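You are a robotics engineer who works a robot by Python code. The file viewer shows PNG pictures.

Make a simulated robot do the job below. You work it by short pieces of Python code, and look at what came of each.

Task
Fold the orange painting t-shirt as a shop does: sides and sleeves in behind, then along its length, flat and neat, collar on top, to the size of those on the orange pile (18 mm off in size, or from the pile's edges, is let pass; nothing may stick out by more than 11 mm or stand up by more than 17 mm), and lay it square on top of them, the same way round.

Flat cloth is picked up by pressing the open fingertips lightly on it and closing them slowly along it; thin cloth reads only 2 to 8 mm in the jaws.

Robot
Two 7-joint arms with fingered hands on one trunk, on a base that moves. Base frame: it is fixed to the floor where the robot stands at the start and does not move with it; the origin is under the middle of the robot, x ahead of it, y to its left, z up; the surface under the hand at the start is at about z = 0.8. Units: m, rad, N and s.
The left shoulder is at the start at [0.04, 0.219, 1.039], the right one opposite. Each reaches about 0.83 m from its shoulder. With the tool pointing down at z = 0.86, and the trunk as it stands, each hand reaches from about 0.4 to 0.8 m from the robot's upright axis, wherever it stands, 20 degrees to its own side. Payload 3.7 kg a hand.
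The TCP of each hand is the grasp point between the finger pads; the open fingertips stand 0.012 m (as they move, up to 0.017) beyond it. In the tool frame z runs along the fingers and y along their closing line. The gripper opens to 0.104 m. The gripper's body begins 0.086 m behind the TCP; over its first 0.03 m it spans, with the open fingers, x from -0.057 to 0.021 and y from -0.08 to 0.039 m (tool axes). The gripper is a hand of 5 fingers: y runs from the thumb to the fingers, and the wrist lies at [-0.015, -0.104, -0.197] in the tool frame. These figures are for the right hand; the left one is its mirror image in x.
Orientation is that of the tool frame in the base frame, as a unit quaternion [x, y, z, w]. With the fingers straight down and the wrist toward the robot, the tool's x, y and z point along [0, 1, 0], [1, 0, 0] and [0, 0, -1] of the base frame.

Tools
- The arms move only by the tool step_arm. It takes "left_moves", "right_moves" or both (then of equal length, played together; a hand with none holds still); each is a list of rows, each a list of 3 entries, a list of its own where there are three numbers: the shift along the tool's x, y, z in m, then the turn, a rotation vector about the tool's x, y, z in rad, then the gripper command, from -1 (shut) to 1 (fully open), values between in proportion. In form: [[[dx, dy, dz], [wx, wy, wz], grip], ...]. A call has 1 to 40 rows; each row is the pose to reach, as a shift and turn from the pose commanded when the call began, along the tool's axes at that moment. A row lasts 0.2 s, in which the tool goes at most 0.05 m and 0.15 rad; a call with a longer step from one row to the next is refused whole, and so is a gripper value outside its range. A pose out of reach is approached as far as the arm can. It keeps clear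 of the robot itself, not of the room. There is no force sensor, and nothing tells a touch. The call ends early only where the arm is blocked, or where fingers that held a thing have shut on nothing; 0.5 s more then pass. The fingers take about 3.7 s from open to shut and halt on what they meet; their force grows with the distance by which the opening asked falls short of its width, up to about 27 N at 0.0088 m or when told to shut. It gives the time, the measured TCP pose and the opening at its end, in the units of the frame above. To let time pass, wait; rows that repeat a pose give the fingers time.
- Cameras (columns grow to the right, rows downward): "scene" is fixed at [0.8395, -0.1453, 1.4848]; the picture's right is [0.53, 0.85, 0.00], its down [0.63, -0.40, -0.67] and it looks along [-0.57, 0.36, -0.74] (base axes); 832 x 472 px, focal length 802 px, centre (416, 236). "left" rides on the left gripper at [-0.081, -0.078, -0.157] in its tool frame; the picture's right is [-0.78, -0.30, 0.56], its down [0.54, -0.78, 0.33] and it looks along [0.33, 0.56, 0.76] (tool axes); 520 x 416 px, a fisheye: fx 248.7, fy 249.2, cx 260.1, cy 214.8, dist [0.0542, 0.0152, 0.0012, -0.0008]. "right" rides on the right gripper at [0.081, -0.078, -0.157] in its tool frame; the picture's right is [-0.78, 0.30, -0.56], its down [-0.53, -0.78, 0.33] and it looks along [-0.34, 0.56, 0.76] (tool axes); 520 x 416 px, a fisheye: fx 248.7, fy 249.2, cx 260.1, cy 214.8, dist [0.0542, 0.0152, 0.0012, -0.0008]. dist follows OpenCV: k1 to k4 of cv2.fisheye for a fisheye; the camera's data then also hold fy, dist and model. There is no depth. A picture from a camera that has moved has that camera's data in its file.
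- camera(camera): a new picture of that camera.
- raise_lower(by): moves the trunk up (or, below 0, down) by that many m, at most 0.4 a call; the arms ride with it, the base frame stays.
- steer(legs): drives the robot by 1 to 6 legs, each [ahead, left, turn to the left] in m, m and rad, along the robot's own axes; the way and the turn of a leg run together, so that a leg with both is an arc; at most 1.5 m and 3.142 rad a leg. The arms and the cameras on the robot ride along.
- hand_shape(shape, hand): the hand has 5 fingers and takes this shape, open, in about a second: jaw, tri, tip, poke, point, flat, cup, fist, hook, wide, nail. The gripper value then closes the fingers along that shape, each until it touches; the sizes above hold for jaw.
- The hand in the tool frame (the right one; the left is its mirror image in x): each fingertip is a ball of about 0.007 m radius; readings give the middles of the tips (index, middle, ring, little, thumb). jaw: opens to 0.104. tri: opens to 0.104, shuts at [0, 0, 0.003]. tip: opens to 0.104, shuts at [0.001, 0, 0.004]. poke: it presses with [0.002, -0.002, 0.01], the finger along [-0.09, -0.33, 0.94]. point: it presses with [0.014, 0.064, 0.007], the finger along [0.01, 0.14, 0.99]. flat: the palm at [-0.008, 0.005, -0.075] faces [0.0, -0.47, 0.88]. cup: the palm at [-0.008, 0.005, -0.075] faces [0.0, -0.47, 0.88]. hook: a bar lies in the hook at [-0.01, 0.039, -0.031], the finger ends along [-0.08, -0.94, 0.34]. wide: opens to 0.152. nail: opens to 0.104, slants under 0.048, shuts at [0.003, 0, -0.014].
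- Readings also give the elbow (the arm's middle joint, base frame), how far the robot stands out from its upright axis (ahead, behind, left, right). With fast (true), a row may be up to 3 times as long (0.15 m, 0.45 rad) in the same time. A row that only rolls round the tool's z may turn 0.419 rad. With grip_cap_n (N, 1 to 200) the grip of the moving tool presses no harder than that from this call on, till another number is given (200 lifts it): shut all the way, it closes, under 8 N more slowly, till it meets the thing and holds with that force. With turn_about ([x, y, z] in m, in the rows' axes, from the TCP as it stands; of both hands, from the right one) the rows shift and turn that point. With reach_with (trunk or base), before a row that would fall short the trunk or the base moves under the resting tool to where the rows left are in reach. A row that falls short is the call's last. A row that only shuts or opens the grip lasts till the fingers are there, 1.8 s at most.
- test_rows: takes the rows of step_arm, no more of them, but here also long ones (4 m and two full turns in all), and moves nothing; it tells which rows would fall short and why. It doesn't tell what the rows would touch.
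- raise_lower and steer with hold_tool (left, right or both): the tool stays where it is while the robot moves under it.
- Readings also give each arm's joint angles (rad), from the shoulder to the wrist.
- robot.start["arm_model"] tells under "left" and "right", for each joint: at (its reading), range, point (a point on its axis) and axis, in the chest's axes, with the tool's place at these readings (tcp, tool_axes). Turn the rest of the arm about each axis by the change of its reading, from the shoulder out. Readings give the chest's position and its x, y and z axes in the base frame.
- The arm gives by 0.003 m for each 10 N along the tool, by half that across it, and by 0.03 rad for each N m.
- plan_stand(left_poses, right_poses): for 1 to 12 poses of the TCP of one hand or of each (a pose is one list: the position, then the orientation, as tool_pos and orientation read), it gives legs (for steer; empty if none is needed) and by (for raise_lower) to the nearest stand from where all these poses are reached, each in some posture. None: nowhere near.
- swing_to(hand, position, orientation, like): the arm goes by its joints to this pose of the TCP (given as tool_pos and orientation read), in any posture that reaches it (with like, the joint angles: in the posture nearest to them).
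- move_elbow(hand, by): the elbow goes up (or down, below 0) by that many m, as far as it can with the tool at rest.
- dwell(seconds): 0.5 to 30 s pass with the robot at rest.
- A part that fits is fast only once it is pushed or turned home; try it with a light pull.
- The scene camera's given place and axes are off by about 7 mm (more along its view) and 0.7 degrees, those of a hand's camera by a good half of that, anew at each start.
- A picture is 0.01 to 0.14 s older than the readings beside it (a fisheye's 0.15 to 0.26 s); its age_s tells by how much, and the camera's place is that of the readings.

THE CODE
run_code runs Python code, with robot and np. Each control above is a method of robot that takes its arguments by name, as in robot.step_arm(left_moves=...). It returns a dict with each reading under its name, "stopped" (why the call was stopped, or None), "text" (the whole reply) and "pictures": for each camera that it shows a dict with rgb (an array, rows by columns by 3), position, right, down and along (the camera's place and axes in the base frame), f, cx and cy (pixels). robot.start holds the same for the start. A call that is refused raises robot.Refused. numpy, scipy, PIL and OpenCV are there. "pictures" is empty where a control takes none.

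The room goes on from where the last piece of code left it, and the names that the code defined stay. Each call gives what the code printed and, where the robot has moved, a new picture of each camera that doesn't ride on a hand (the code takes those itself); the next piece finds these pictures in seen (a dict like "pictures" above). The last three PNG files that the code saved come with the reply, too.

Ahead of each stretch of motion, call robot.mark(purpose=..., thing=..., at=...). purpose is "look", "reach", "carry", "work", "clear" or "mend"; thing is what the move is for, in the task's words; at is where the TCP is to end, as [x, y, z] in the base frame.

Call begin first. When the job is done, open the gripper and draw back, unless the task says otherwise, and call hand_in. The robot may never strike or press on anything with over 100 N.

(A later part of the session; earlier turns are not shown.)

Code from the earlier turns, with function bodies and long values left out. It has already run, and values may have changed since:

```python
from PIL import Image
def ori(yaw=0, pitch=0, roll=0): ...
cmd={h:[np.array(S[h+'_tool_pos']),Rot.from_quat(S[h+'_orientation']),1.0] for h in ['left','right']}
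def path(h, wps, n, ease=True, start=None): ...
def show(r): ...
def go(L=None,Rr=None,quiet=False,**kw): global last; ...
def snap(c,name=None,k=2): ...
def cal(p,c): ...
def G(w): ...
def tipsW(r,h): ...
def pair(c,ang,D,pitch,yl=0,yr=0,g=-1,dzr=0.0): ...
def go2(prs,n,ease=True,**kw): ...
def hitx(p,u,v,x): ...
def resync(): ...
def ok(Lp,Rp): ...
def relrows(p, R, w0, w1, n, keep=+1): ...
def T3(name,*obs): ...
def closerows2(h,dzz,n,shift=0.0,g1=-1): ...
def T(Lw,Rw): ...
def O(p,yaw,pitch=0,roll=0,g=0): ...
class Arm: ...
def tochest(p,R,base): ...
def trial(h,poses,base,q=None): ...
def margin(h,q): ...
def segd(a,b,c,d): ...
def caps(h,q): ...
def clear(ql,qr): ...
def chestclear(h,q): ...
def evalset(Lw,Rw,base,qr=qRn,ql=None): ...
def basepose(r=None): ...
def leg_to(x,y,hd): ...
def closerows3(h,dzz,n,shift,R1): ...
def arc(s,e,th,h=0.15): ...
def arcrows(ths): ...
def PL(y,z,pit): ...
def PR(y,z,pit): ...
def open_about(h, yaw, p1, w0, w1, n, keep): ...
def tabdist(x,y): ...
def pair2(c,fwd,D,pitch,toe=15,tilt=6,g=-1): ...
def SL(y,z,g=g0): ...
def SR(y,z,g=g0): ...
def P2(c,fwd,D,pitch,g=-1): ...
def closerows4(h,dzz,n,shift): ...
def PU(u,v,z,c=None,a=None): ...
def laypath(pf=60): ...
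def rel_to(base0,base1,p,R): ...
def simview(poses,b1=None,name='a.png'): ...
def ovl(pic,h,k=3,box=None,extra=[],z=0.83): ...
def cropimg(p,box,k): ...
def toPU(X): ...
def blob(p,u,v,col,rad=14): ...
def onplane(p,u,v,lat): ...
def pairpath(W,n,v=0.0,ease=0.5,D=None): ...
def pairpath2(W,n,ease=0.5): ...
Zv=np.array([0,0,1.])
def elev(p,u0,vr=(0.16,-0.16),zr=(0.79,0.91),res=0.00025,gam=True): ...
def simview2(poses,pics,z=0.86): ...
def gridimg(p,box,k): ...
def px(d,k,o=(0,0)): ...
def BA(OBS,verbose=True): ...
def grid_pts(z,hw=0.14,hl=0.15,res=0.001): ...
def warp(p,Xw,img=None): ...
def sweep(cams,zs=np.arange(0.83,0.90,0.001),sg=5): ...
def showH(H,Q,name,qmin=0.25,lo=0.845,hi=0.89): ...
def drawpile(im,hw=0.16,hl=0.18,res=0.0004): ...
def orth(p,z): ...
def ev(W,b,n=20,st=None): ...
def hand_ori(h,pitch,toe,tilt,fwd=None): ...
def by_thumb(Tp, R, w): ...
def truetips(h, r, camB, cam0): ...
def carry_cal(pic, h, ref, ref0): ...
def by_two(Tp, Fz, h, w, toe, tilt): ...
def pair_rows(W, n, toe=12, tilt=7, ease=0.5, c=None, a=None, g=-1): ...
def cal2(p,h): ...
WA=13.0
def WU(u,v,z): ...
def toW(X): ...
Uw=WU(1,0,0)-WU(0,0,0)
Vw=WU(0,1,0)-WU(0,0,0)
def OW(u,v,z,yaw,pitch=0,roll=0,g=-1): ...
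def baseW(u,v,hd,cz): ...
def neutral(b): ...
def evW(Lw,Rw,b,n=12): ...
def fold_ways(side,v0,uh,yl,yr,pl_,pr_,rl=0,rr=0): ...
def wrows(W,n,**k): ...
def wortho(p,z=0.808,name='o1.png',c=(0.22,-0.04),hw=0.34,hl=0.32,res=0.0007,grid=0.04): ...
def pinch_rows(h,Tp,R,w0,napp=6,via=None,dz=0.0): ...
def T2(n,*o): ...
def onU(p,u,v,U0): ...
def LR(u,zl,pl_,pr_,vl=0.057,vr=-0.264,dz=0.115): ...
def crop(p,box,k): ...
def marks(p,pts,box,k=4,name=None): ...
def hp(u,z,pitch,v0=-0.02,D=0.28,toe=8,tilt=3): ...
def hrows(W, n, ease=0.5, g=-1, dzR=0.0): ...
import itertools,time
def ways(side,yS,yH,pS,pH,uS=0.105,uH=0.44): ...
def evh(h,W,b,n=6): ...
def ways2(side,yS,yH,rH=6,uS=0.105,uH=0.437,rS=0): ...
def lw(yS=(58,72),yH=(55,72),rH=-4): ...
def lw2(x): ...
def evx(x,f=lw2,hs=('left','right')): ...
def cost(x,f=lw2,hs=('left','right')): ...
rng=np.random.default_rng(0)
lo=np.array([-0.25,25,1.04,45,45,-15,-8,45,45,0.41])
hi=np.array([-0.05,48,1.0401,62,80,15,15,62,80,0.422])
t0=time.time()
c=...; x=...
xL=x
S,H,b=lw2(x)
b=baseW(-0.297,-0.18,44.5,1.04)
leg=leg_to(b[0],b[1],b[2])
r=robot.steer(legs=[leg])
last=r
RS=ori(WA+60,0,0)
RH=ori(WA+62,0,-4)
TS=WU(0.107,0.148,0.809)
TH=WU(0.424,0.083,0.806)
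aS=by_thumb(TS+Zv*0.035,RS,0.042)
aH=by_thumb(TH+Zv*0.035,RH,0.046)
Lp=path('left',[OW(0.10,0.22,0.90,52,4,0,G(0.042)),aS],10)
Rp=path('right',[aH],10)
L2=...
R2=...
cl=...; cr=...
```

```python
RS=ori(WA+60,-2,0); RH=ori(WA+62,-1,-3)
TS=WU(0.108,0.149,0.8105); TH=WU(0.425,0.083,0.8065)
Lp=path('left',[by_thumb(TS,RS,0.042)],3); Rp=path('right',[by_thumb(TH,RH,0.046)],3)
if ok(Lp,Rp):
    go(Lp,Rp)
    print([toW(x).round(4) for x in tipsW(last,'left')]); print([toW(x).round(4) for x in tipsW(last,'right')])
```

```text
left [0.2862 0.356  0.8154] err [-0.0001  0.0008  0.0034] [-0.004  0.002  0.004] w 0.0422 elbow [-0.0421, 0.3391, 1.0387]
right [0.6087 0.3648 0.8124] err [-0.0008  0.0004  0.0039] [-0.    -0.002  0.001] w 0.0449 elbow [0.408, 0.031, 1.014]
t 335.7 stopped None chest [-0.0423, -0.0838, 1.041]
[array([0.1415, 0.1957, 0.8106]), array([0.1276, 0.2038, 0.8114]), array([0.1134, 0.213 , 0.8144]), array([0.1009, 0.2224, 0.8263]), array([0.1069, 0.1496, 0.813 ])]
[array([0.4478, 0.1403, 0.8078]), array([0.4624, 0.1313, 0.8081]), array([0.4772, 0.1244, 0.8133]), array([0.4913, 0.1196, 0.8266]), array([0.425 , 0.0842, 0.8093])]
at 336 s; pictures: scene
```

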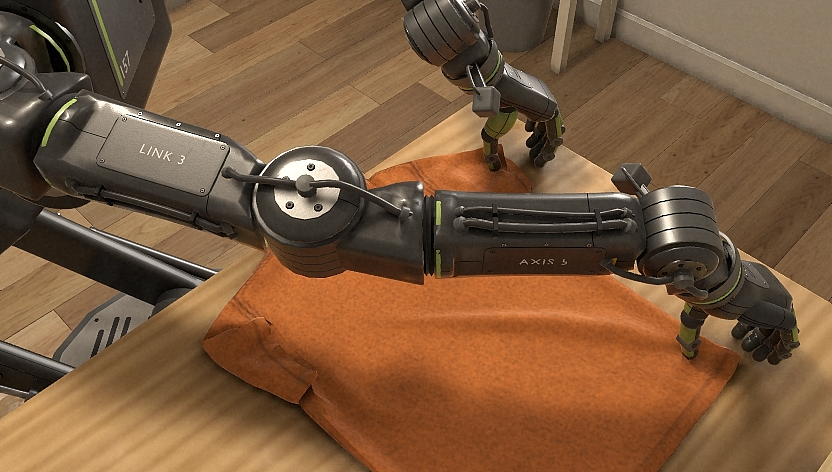

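```python
def close_rows(Tp,R,w0,n=8,dz=0.0):
    out=[by_thumb(Tp+Zv*dz,R,w) for w in np.linspace(w0,0.002,n+1)[1:]]; out.append((out[-1][0],R,-1)); return out
Lp=close_rows(TS,RS,0.042,dz=0.001); Rp=close_rows(TH,RH,0.046,dz=0.0015)
robot.mark(purpose='work',thing='left side and sleeve of the orange t-shirt',at=[float(x) for x in WU(0.111,-0.07,0.83)])
go(Lp,Rp)
cl=snap('left'); cr=snap('right')
Image.fromarray(np.hstack([crop(cl,(180,150,460,400),3),crop(cr,(60,150,340,400),3)])).save('h22.png')
```

```text
left [0.2806 0.3366 0.8137] err [ 0.0001  0.0005 -0.    ] [0.    0.005 0.004] w 0.0023 elbow [-0.0419, 0.3388, 1.0421]
right [0.6035 0.3428 0.8106] err [-0.0003 -0.0004  0.0003] [0.002 0.001 0.001] w 0.0043 elbow [0.4369, -0.0129, 1.0041]
t 338.3 stopped None chest [-0.0411, -0.0832, 1.0423]
at 339 s; pictures: scene, h22.png
```

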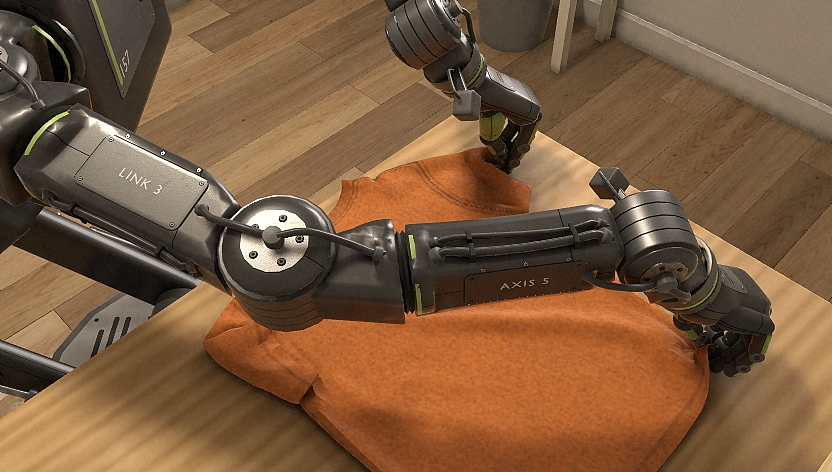

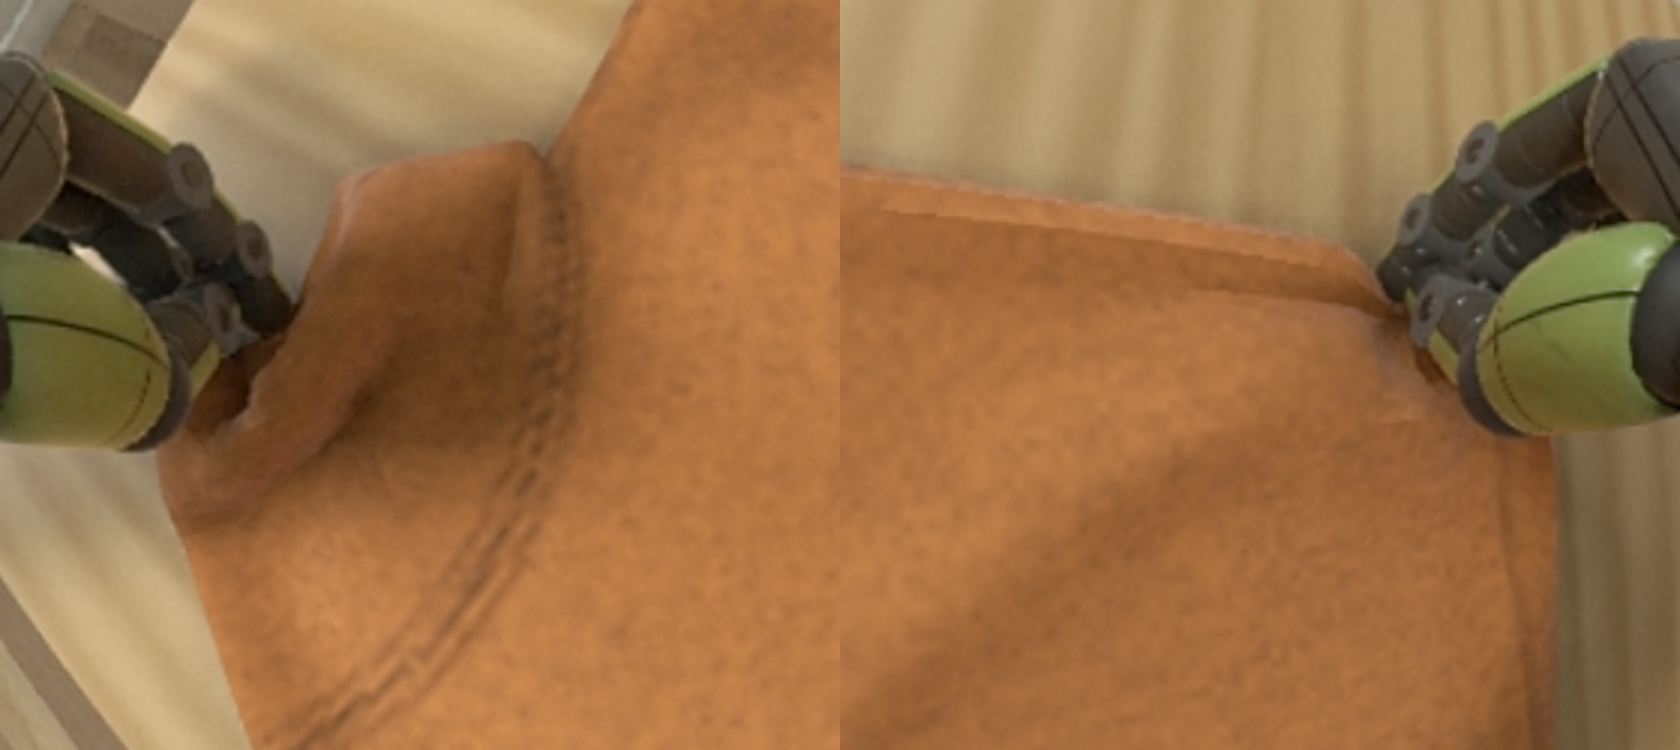

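```python
Lp=path('left',[OW(0.112,0.132,0.862,60,-2,-2)],5); Rp=path('right',[OW(0.428,0.083,0.836,65,-1,-5)],5)
if ok(Lp,Rp):
    go(Lp,Rp)
    cl=snap('left'); cr=snap('right')
    Image.fromarray(np.hstack([crop(cl,(180,116,520,416),3),crop(cr,(0,116,340,416),3)])).resize((1836,810)).save('h23.png')
```

```text
left [0.2815 0.3343 0.8197] err [-0.0042  0.0221 -0.0423] [0.001 0.032 0.001] w 0.0 elbow [-0.0422, 0.339, 1.0439]
right [0.6037 0.3425 0.8127] err [-0.0009  0.0069 -0.0233] [0.005 0.033 0.046] w 0.0023 elbow [0.4389, -0.015, 1.009]
t 339.8 stopped stopped in row 1 (left hand): the held thing left the tool; the commanded pose is now the measured one chest [-0.0409, -0.0829, 1.0411]
t: 339.8
left_tool_pos: [0.2815, 0.3343, 0.8197]
left_orientation: [0.149, 0.989, -0.018, -0.001]
left_width: 0.0
left_shape: jaw
left_fingertips: [[-0.0073, 0.0014, 0.004], [0.01, 0.0009, 0.0038], [0.0275, -0.0012, 0.0013], [0.043, 0.0013, -0.0115], [0.0014, 0.0107, -0.002]]
left_joint angles: [1.583, 0.086, -1.649, 1.487, 0.979, -1.56, 1.696]
left_elbow: [-0.0422, 0.339, 1.0439]
right_tool_pos: [0.6037, 0.3425, 0.8127]
right_orientation: [0.128, 0.991, -0.013, 0.026]
right_width: 0.0023
right_shape: jaw
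right_fingertips: [[0.0034, 0.0117, 0.0039], [-0.0102, 0.0064, 0.0028], [-0.0264, 0.0031, 0.0], [-0.0427, 0.0046, -0.0118], [0.0005, 0.0071, -0.0025]]
right_joint angles: [1.435, 0.553, -1.304, 0.71, 1.414, -0.981, -0.215]
right_elbow: [0.4389, -0.015, 1.009]
left joints allow a turn about the tool's z of: [2.443, -1.222]
right joints allow a turn about the tool's z of: [1.396, -0.175]
trunk travel left (down, up): [-0.279, 0.193]
robot x, y, heading: [-0.045, -0.0856, 1.001]
stands out: [0.76, 0.41, 0.28, 0.44]
chest position: [-0.0409, -0.0829, 1.0411]
chest axes: [[0.5379, 0.843, -0.0029], [-0.843, 0.5379, 0.0014], [0.0027, 0.0017, 1.0]]
stopped in row 1 (left hand): the held thing left the tool; the commanded pose is now the measured one
at 340 s; pictures: scene, h23.png
```

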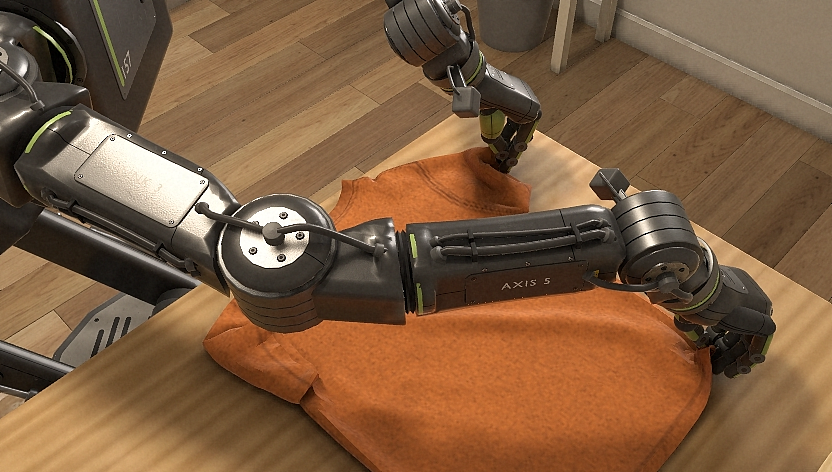

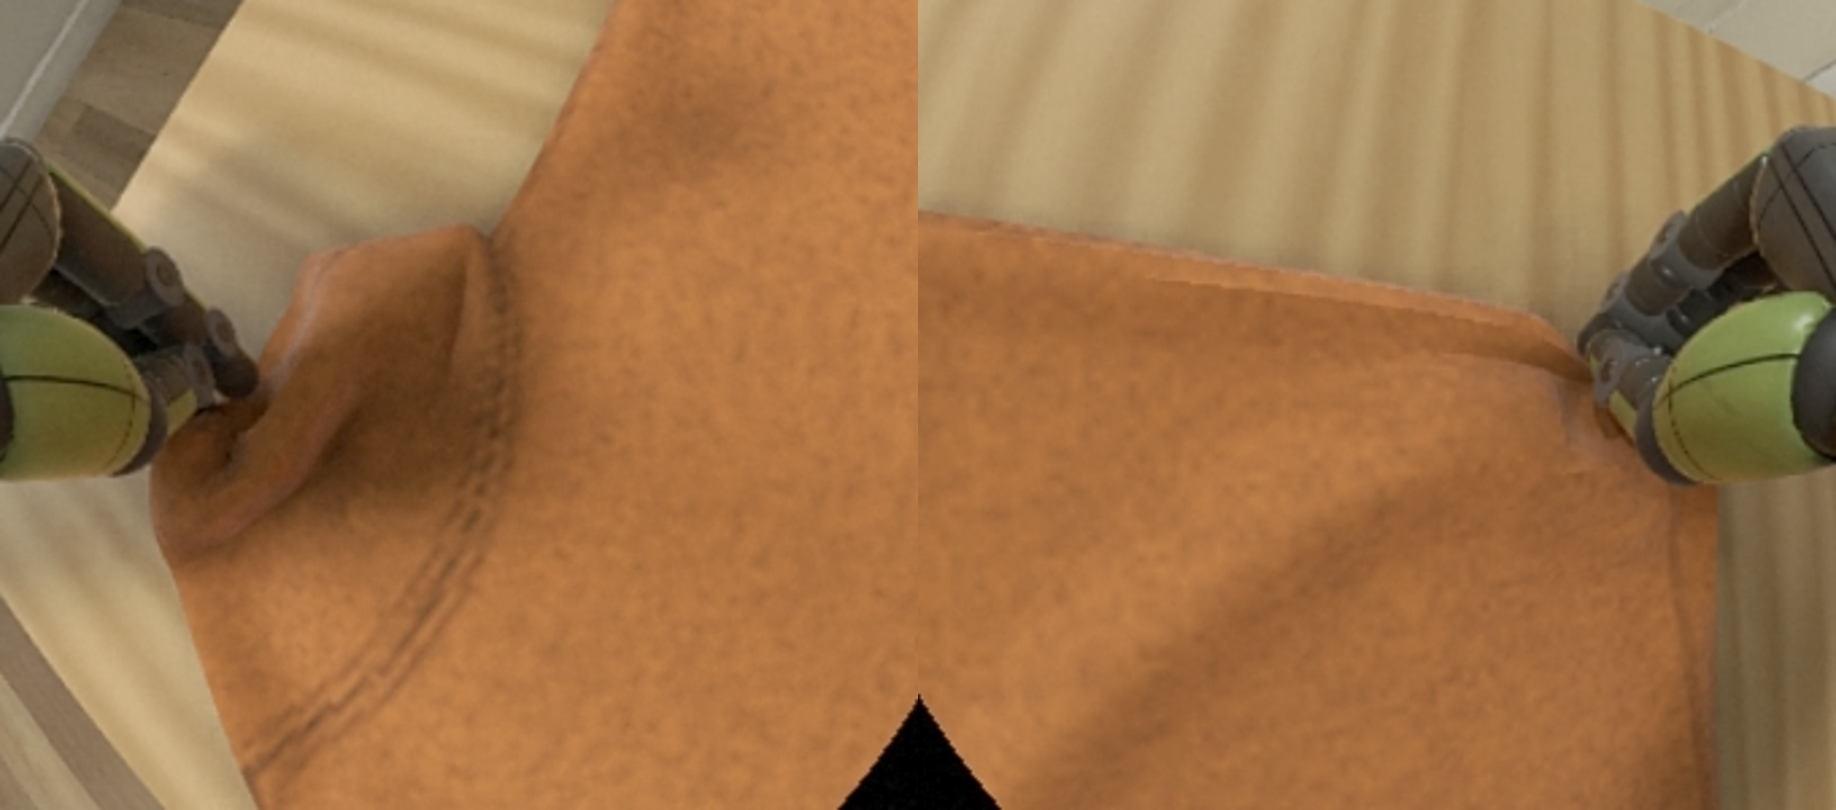

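```python
resync()
aS=by_thumb(WU(0.098,0.132,0.848),ori(WA+60,1,0),0.046)
Lp=path('left',[(cmd['left'][0]+Zv*0.02,cmd['left'][1],G(0.015)),aS],7,ease=False); Rp=path('right',[OW(0.428,0.085,0.832,64,-1,-4)],7)
if ok(Lp,Rp):
    robot.mark(purpose='mend',thing='left sleeve of the orange t-shirt',at=[float(x) for x in WU(0.11,0.15,0.812)])
    go(Lp,Rp)
    cl=snap('left'); cr=snap('right'); cs=snap('scene')
    Image.fromarray(np.hstack([crop(cl,(180,116,520,416),3),crop(cr,(0,116,340,416),3)])).resize((1836,810)).save('h24.png')
    Image.fromarray(np.hstack([crop(cs,(420,110,570,230),6),crop(cs,(640,280,790,400),6)])).save('s24.png')
```

```text
left [ 0.0008 -0.0012 -0.0002]
right [ 0.0011 -0.0009 -0.0001]
left [0.2803 0.3378 0.851 ] err [-0.0006 -0.0004 -0.    ] [-0.003 -0.001  0.004] w 0.0459 elbow [-0.0439, 0.3391, 1.06]
right [0.6036 0.3377 0.8314] err [-0.0005  0.0002 -0.0006] [ 0.001 -0.003  0.003] w 0.0023 elbow [0.443, -0.022, 1.016]
t 345.1 stopped None chest [-0.0408, -0.083, 1.0411]
at 345 s; pictures: scene, h24.png, s24.png
```

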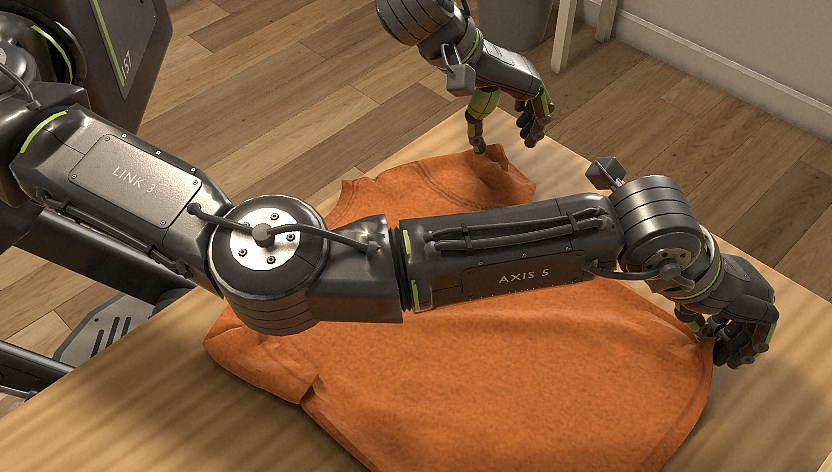

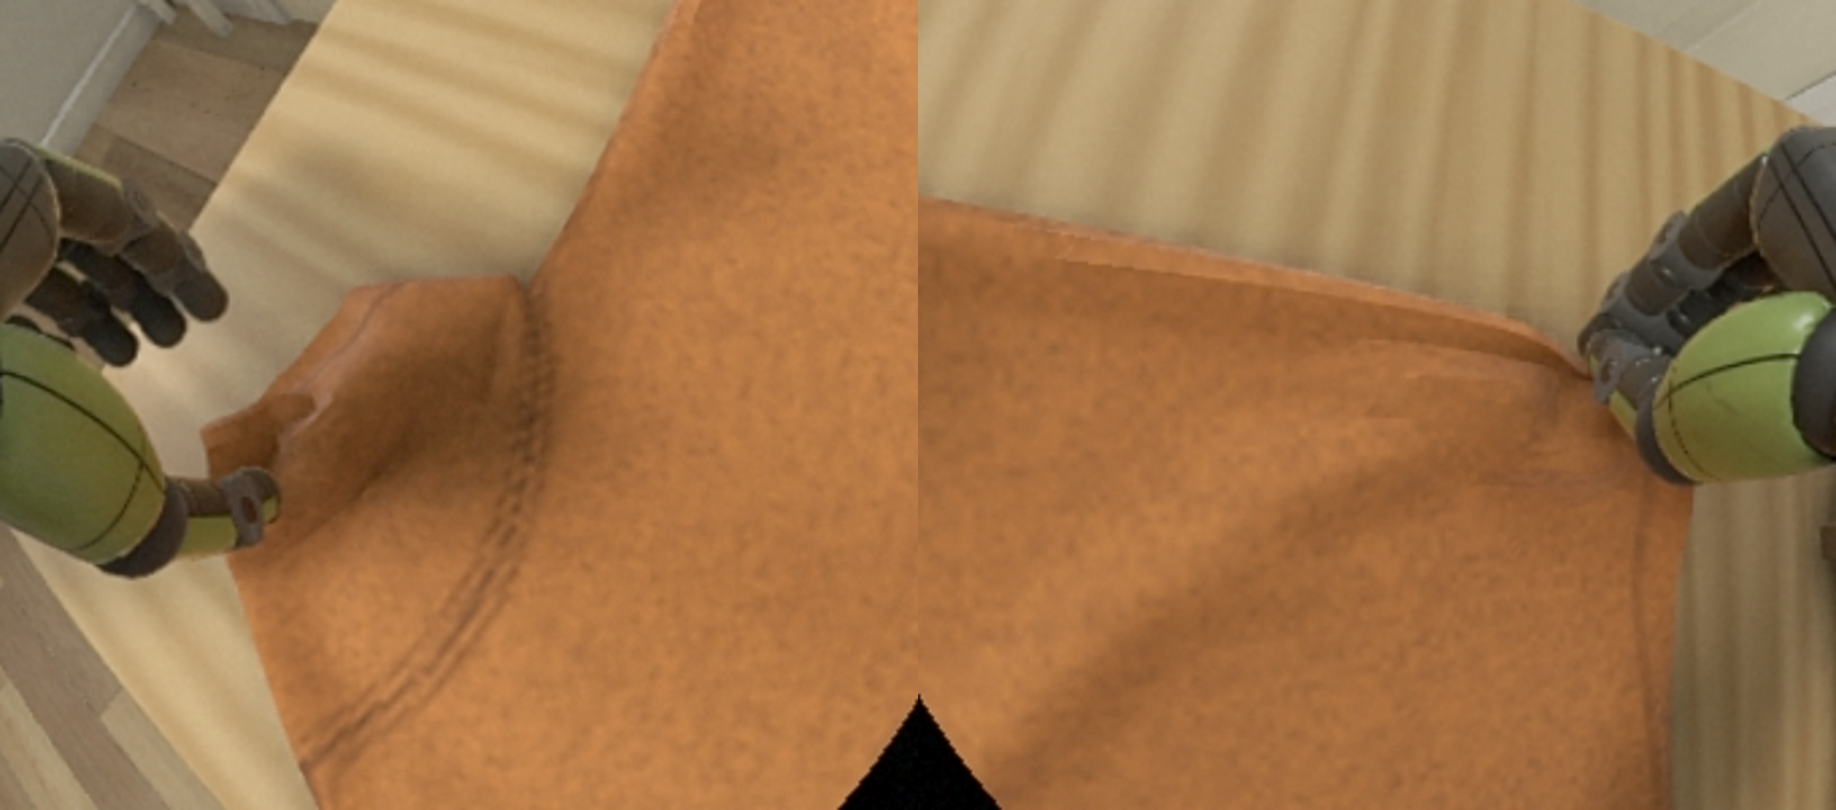

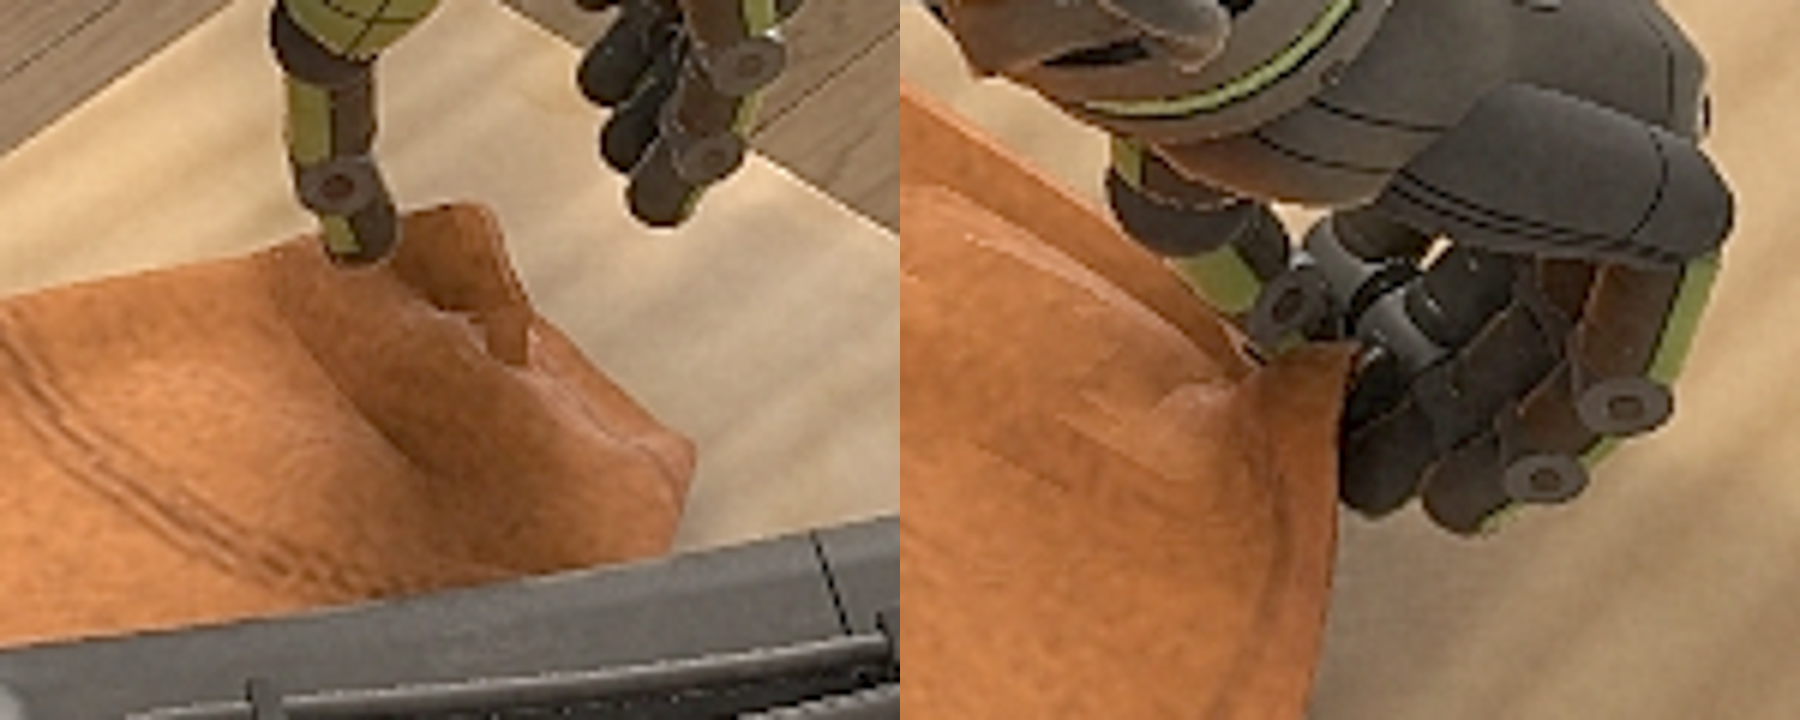

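```python
CS=cal(cs,'scene'); CL=cal(cl,'left'); CR=cal(cr,'right')
T2('tip',(CS,498.3,144.2),(CL,255.2,275.3)); T2('crest',(CS,496.7,162),(CL,283.7,279)); T2('corner',(CS,535.8,185),(CL,310.4,222.7)); T2('notch',(CS,508,170),(CL,296,268))
a=wortho(CL,0.812,None,c=(0.11,0.14),hw=0.09,hl=0.10,res=0.00025,grid=0.02); b_=wortho(CS,0.812,None,c=(0.11,0.14),hw=0.09,hl=0.10,res=0.00025,grid=0.02)
Image.fromarray(np.hstack([a,b_])).save('o25.png')
```

```text
tip [0.093 0.178 0.821] [0. 0.]
crest [0.105 0.159 0.81 ] [0.002 0.002]
corner [0.161 0.171 0.8  ] [0. 0.]
notch [0.12  0.16  0.804] [0.004 0.004]
at 345 s; pictures: o25.png
```

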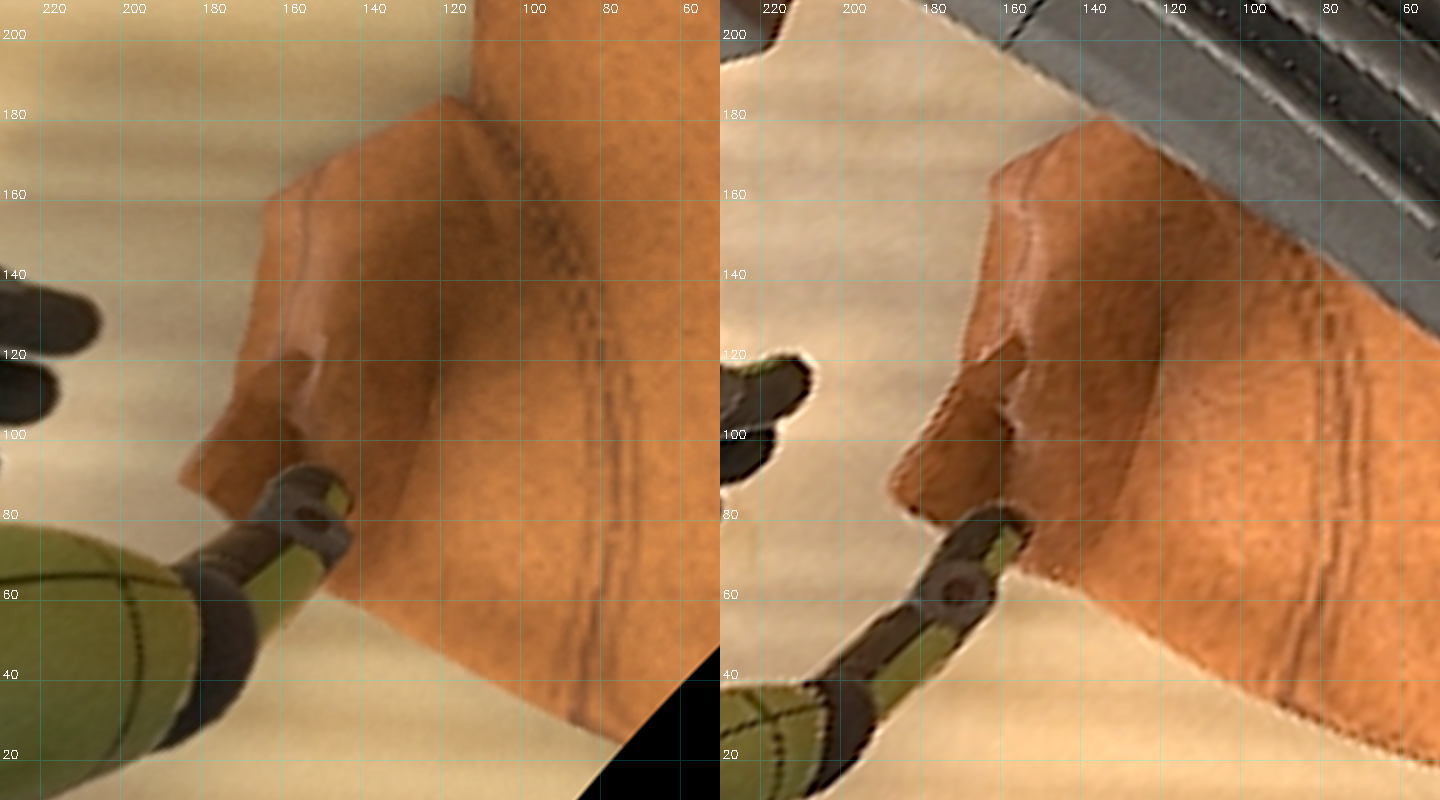

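```python
RS=ori(WA+60,1,0); d60=Uw*0.5+Vw*0.866
TS=WU(0.091,0.158,0.8095); TS2=TS+d60*0.010-Zv*0.0005
Lp=path('left',[by_thumb(TS+Zv*0.018+d60*0.002,RS,0.034),by_thumb(TS,RS,0.032)],5)
Lp+=[by_thumb(TS+(TS2-TS)*f,RS,w) for f,w in ((0.35,0.03),(0.7,0.026),(1,0.021),(1,0.016),(1,0.011),(1,0.006),(1,0.002))]
Lp.append((Lp[-1][0],RS,-1))
if ok(Lp,None):
    go(Lp,None)
    print(last['left_fingertips'])
    cl=snap('left'); cs=snap('scene')
    Image.fromarray(np.hstack([crop(cl,(200,180,380,324),5),crop(cs,(420,110,570,230),6)])).save('h26.png')
```

```text
left [0.2642 0.3516 0.8145] err [-0.0006  0.0011  0.0029] [-0.007 -0.004  0.002] w 0.005 elbow [-0.0599, 0.3491, 1.042]
right [0.6034 0.3376 0.8319] err [-0.0007  0.0001 -0.0001] [ 0.001 -0.003  0.003] w 0.0023 elbow [0.443, -0.022, 1.016]
t 348.9 stopped None chest [-0.0413, -0.0833, 1.0414]
[[-0.0083, 0.0106, 0.0039], [0.0111, 0.0071, 0.0021], [0.0281, 0.0059, 0.0], [0.0429, 0.0083, -0.0117], [0.0022, 0.003, -0.002]]
at 349 s; pictures: scene, h26.png
```

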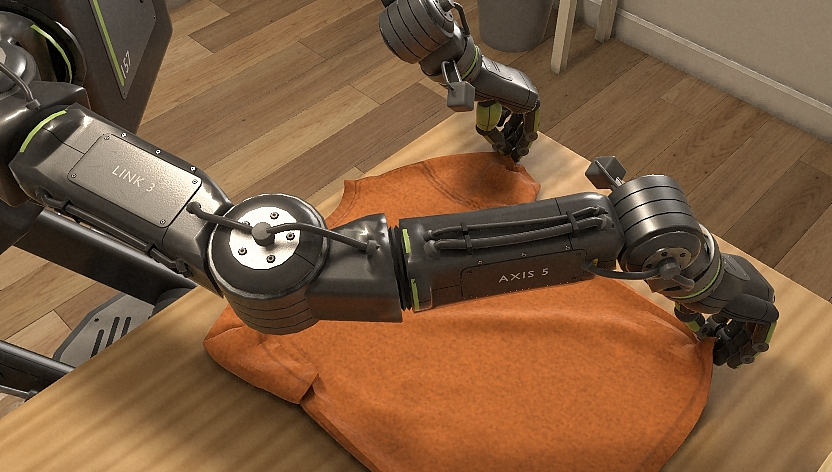

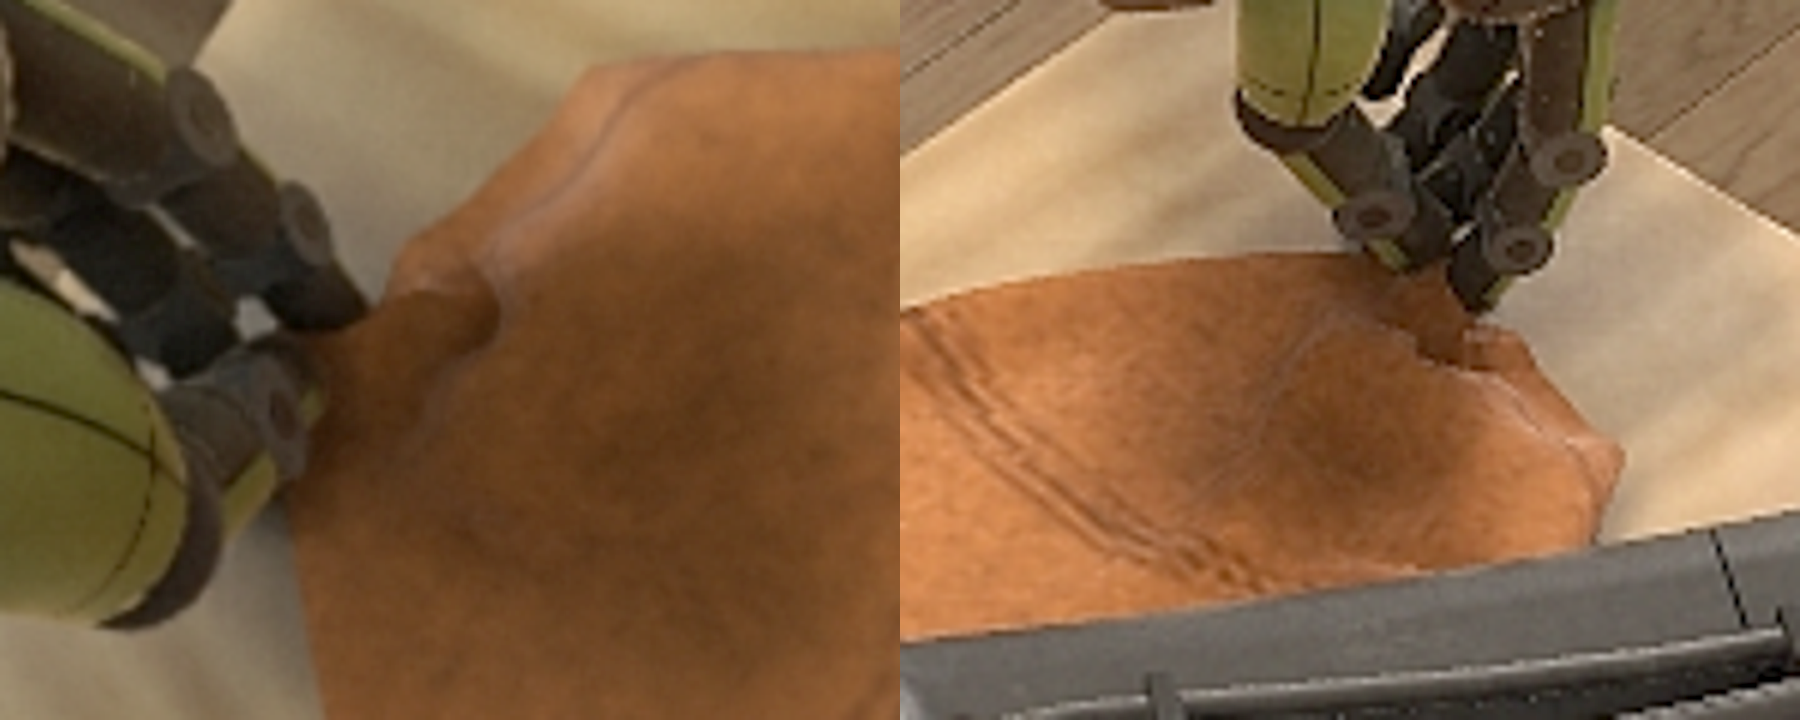

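```python
print(toW(cmd['left'][0]),toW(cmd['right'][0]))
Lp=path('left',[OW(0.099,0.145,0.868,60,0,-2),OW(0.098,0.05,0.918,60,-3,-7),OW(0.098,-0.04,0.878,60,-5,-11)],13)
Rp=path('right',[OW(0.429,0.075,0.843,66,0,-5),OW(0.43,0.048,0.854,70,0,-7),OW(0.43,0.02,0.843,75,0,-9)],13)
if ok(Lp,Rp):
    robot.mark(purpose='work',thing='left side and sleeve of the orange t-shirt',at=[float(x) for x in WU(0.098,-0.08,0.83)])
    go(Lp,Rp)
    cl=snap('left'); cr=snap('right'); cs=snap('scene')
    Image.fromarray(np.hstack([crop(cl,(0,0,520,416),2),crop(cr,(0,0,520,416),2)])).resize((1872,749)).save('h27.png')
    Image.fromarray(crop(cs,(100,40,832,472),2)).save('s27.png')
```

```text
[0.10022754 0.17398231 0.81164796] [0.428 0.085 0.832]
left [0.3102 0.1418 0.8777] err [-0.0005  0.0003 -0.0003] [-0.002 -0.001  0.002] w 0.001 elbow [0.022, 0.2808, 1.0961]
right [0.6197 0.2746 0.8426] err [-0.001  -0.     -0.0004] [-0.003  0.001 -0.001] w 0.0023 elbow [0.4691, -0.0931, 1.0111]
t 352.0 stopped None chest [-0.0405, -0.084, 1.0409]
at 352 s; pictures: scene, h27.png, s27.png
```

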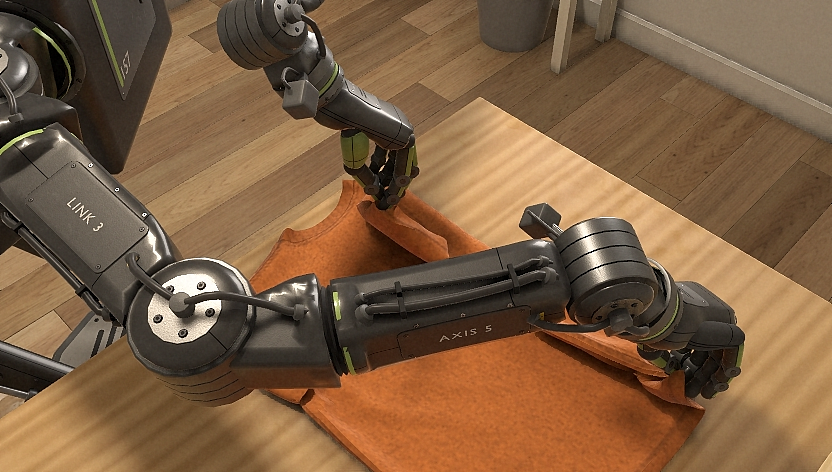

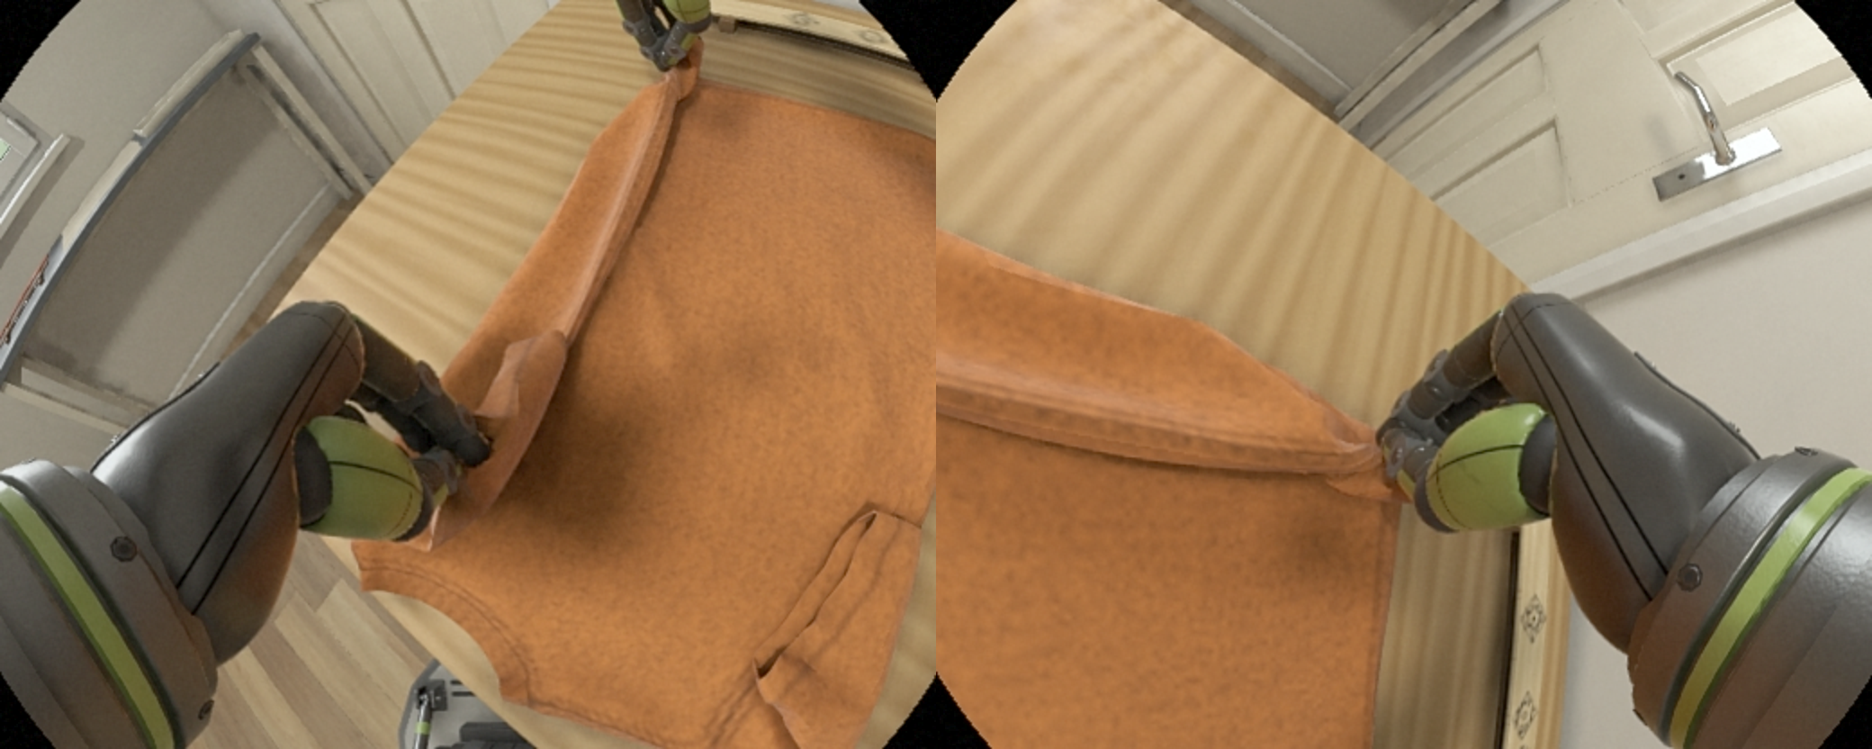

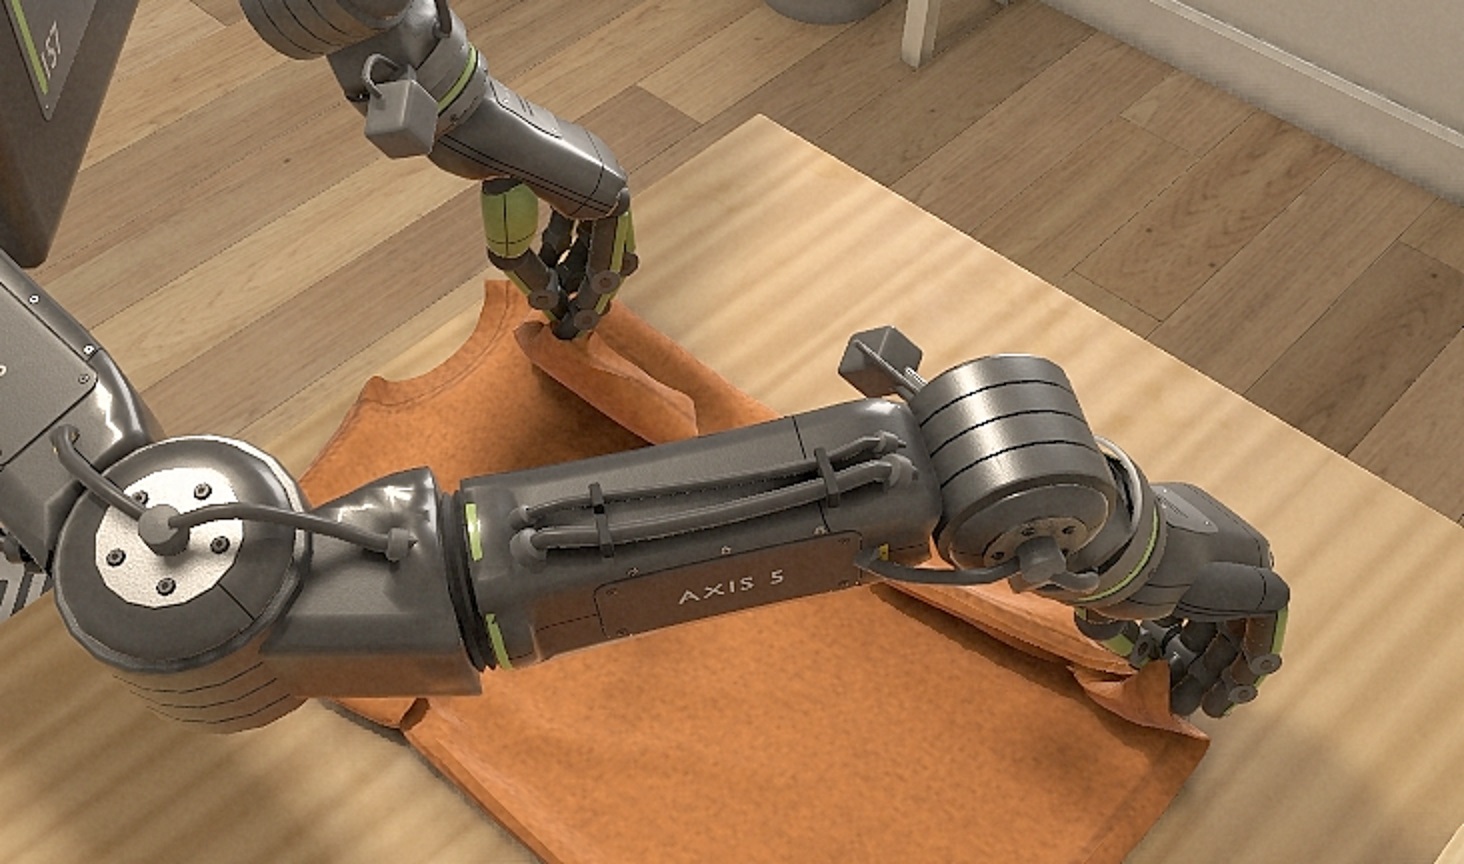

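```python
CS=cal(cs,'scene'); CL=cal(cl,'left'); CR=cal(cr,'right')
kw=dict(c=(0.23,-0.04),hw=0.15,hl=0.28,res=0.0005,grid=0.02)
Image.fromarray(np.hstack([wortho(p,0.81,None,**kw) for p in (CL,CR,CS)])).save('o28.png')
```

```text
at 352 s; pictures: o28.png
```

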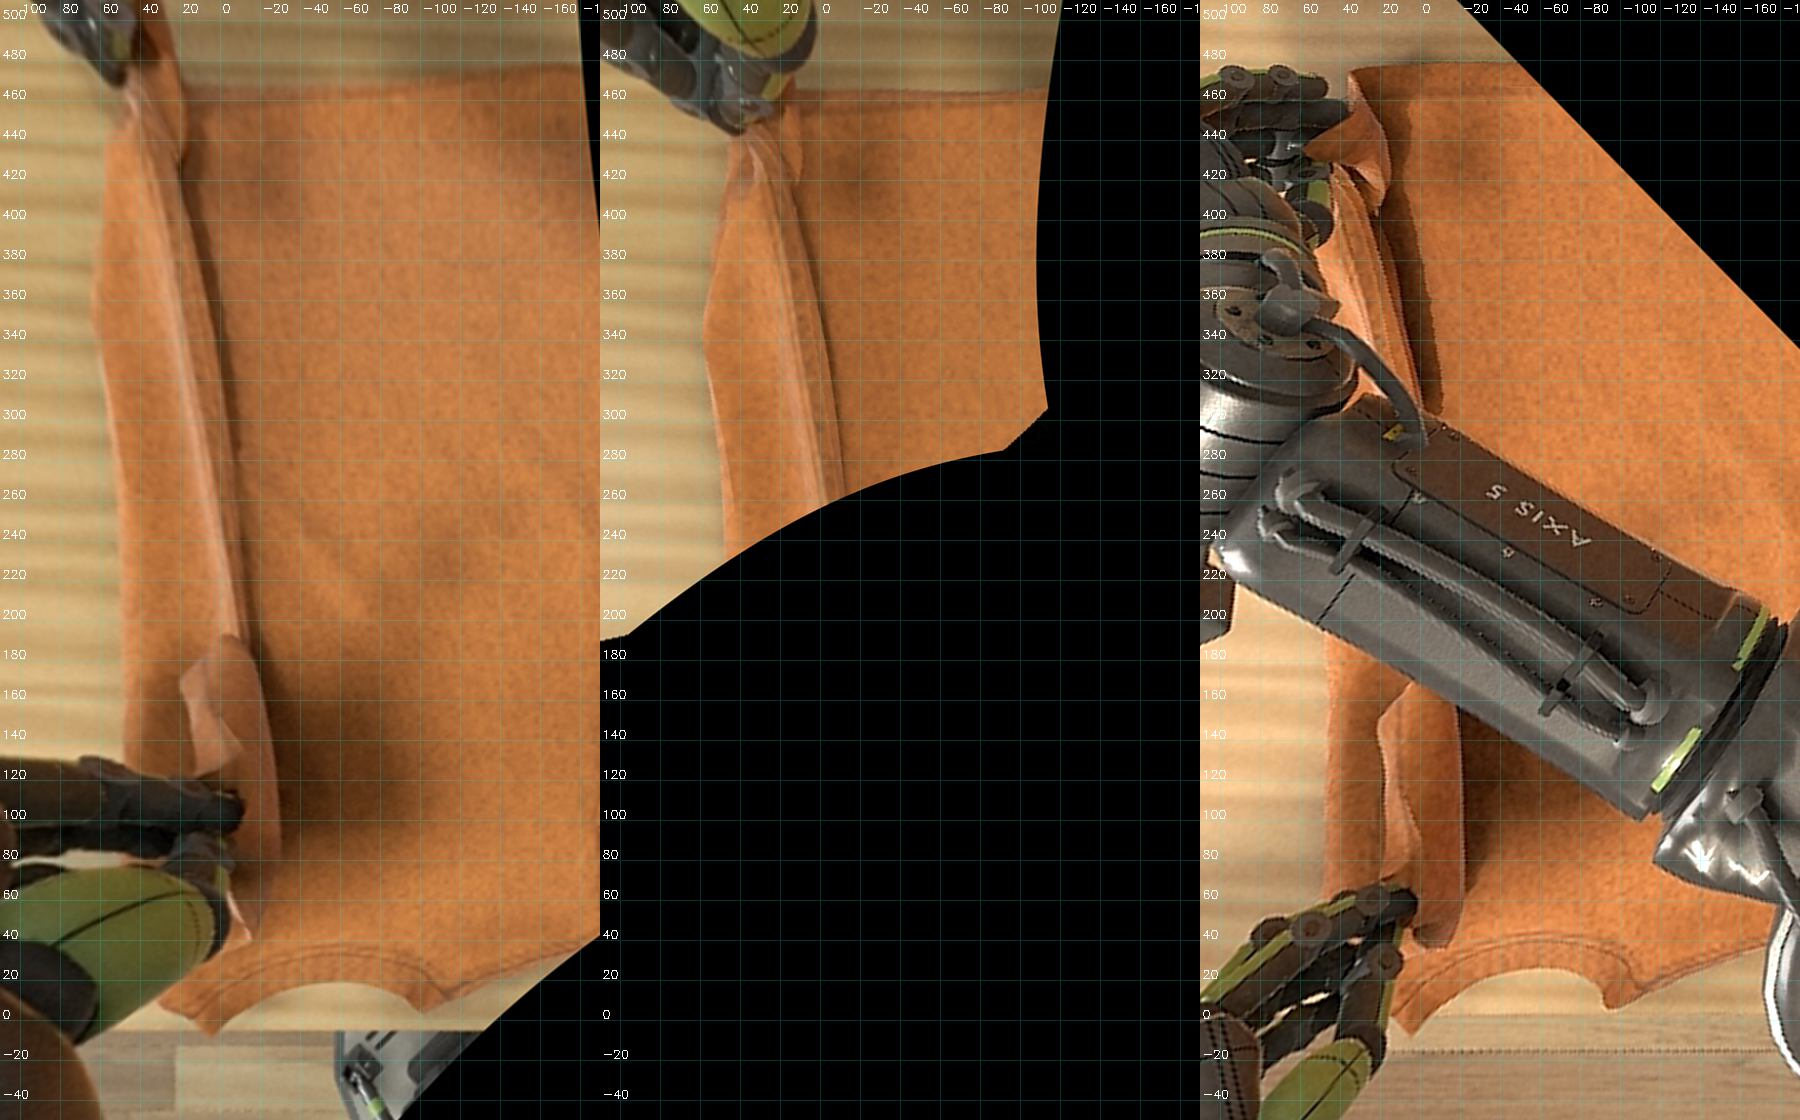

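```python
Lp=path('left',[OW(0.099,-0.075,0.858,60,-6,-13),OW(0.10,-0.101,0.834,60,-6,-14)],6)
Rp=path('right',[OW(0.432,0.002,0.836,77,0,-9),OW(0.434,-0.012,0.826,79,0,-9)],6)
if ok(Lp,Rp):
    go(Lp,Rp)
    cl=snap('left'); cr=snap('right'); cs=snap('scene')
    CS=cal(cs,'scene'); CL=cal(cl,'left'); CR=cal(cr,'right')
    Image.fromarray(np.hstack([wortho(p,0.81,None,**kw) for p in (CL,CR,CS)])).save('o29.png')
    Image.fromarray(np.hstack([crop(cl,(0,0,520,416),2),crop(cr,(0,0,520,416),2)])).resize((1872,749)).save('h29.png')
```

```text
left [0.3252 0.0819 0.8337] err [-0.0012 -0.0006 -0.0003] [ 0.001 -0.001 -0.002] w 0.001 elbow [0.0528, 0.2499, 1.052]
right [0.6315 0.2438 0.826 ] err [-0.0003 -0.0005  0.    ] [0.001 0.001 0.001] w 0.0023 elbow [0.473, -0.117, 1.0021]
t 354.0 stopped None chest [-0.0404, -0.0843, 1.0407]
at 354 s; pictures: scene, o29.png, h29.png
```

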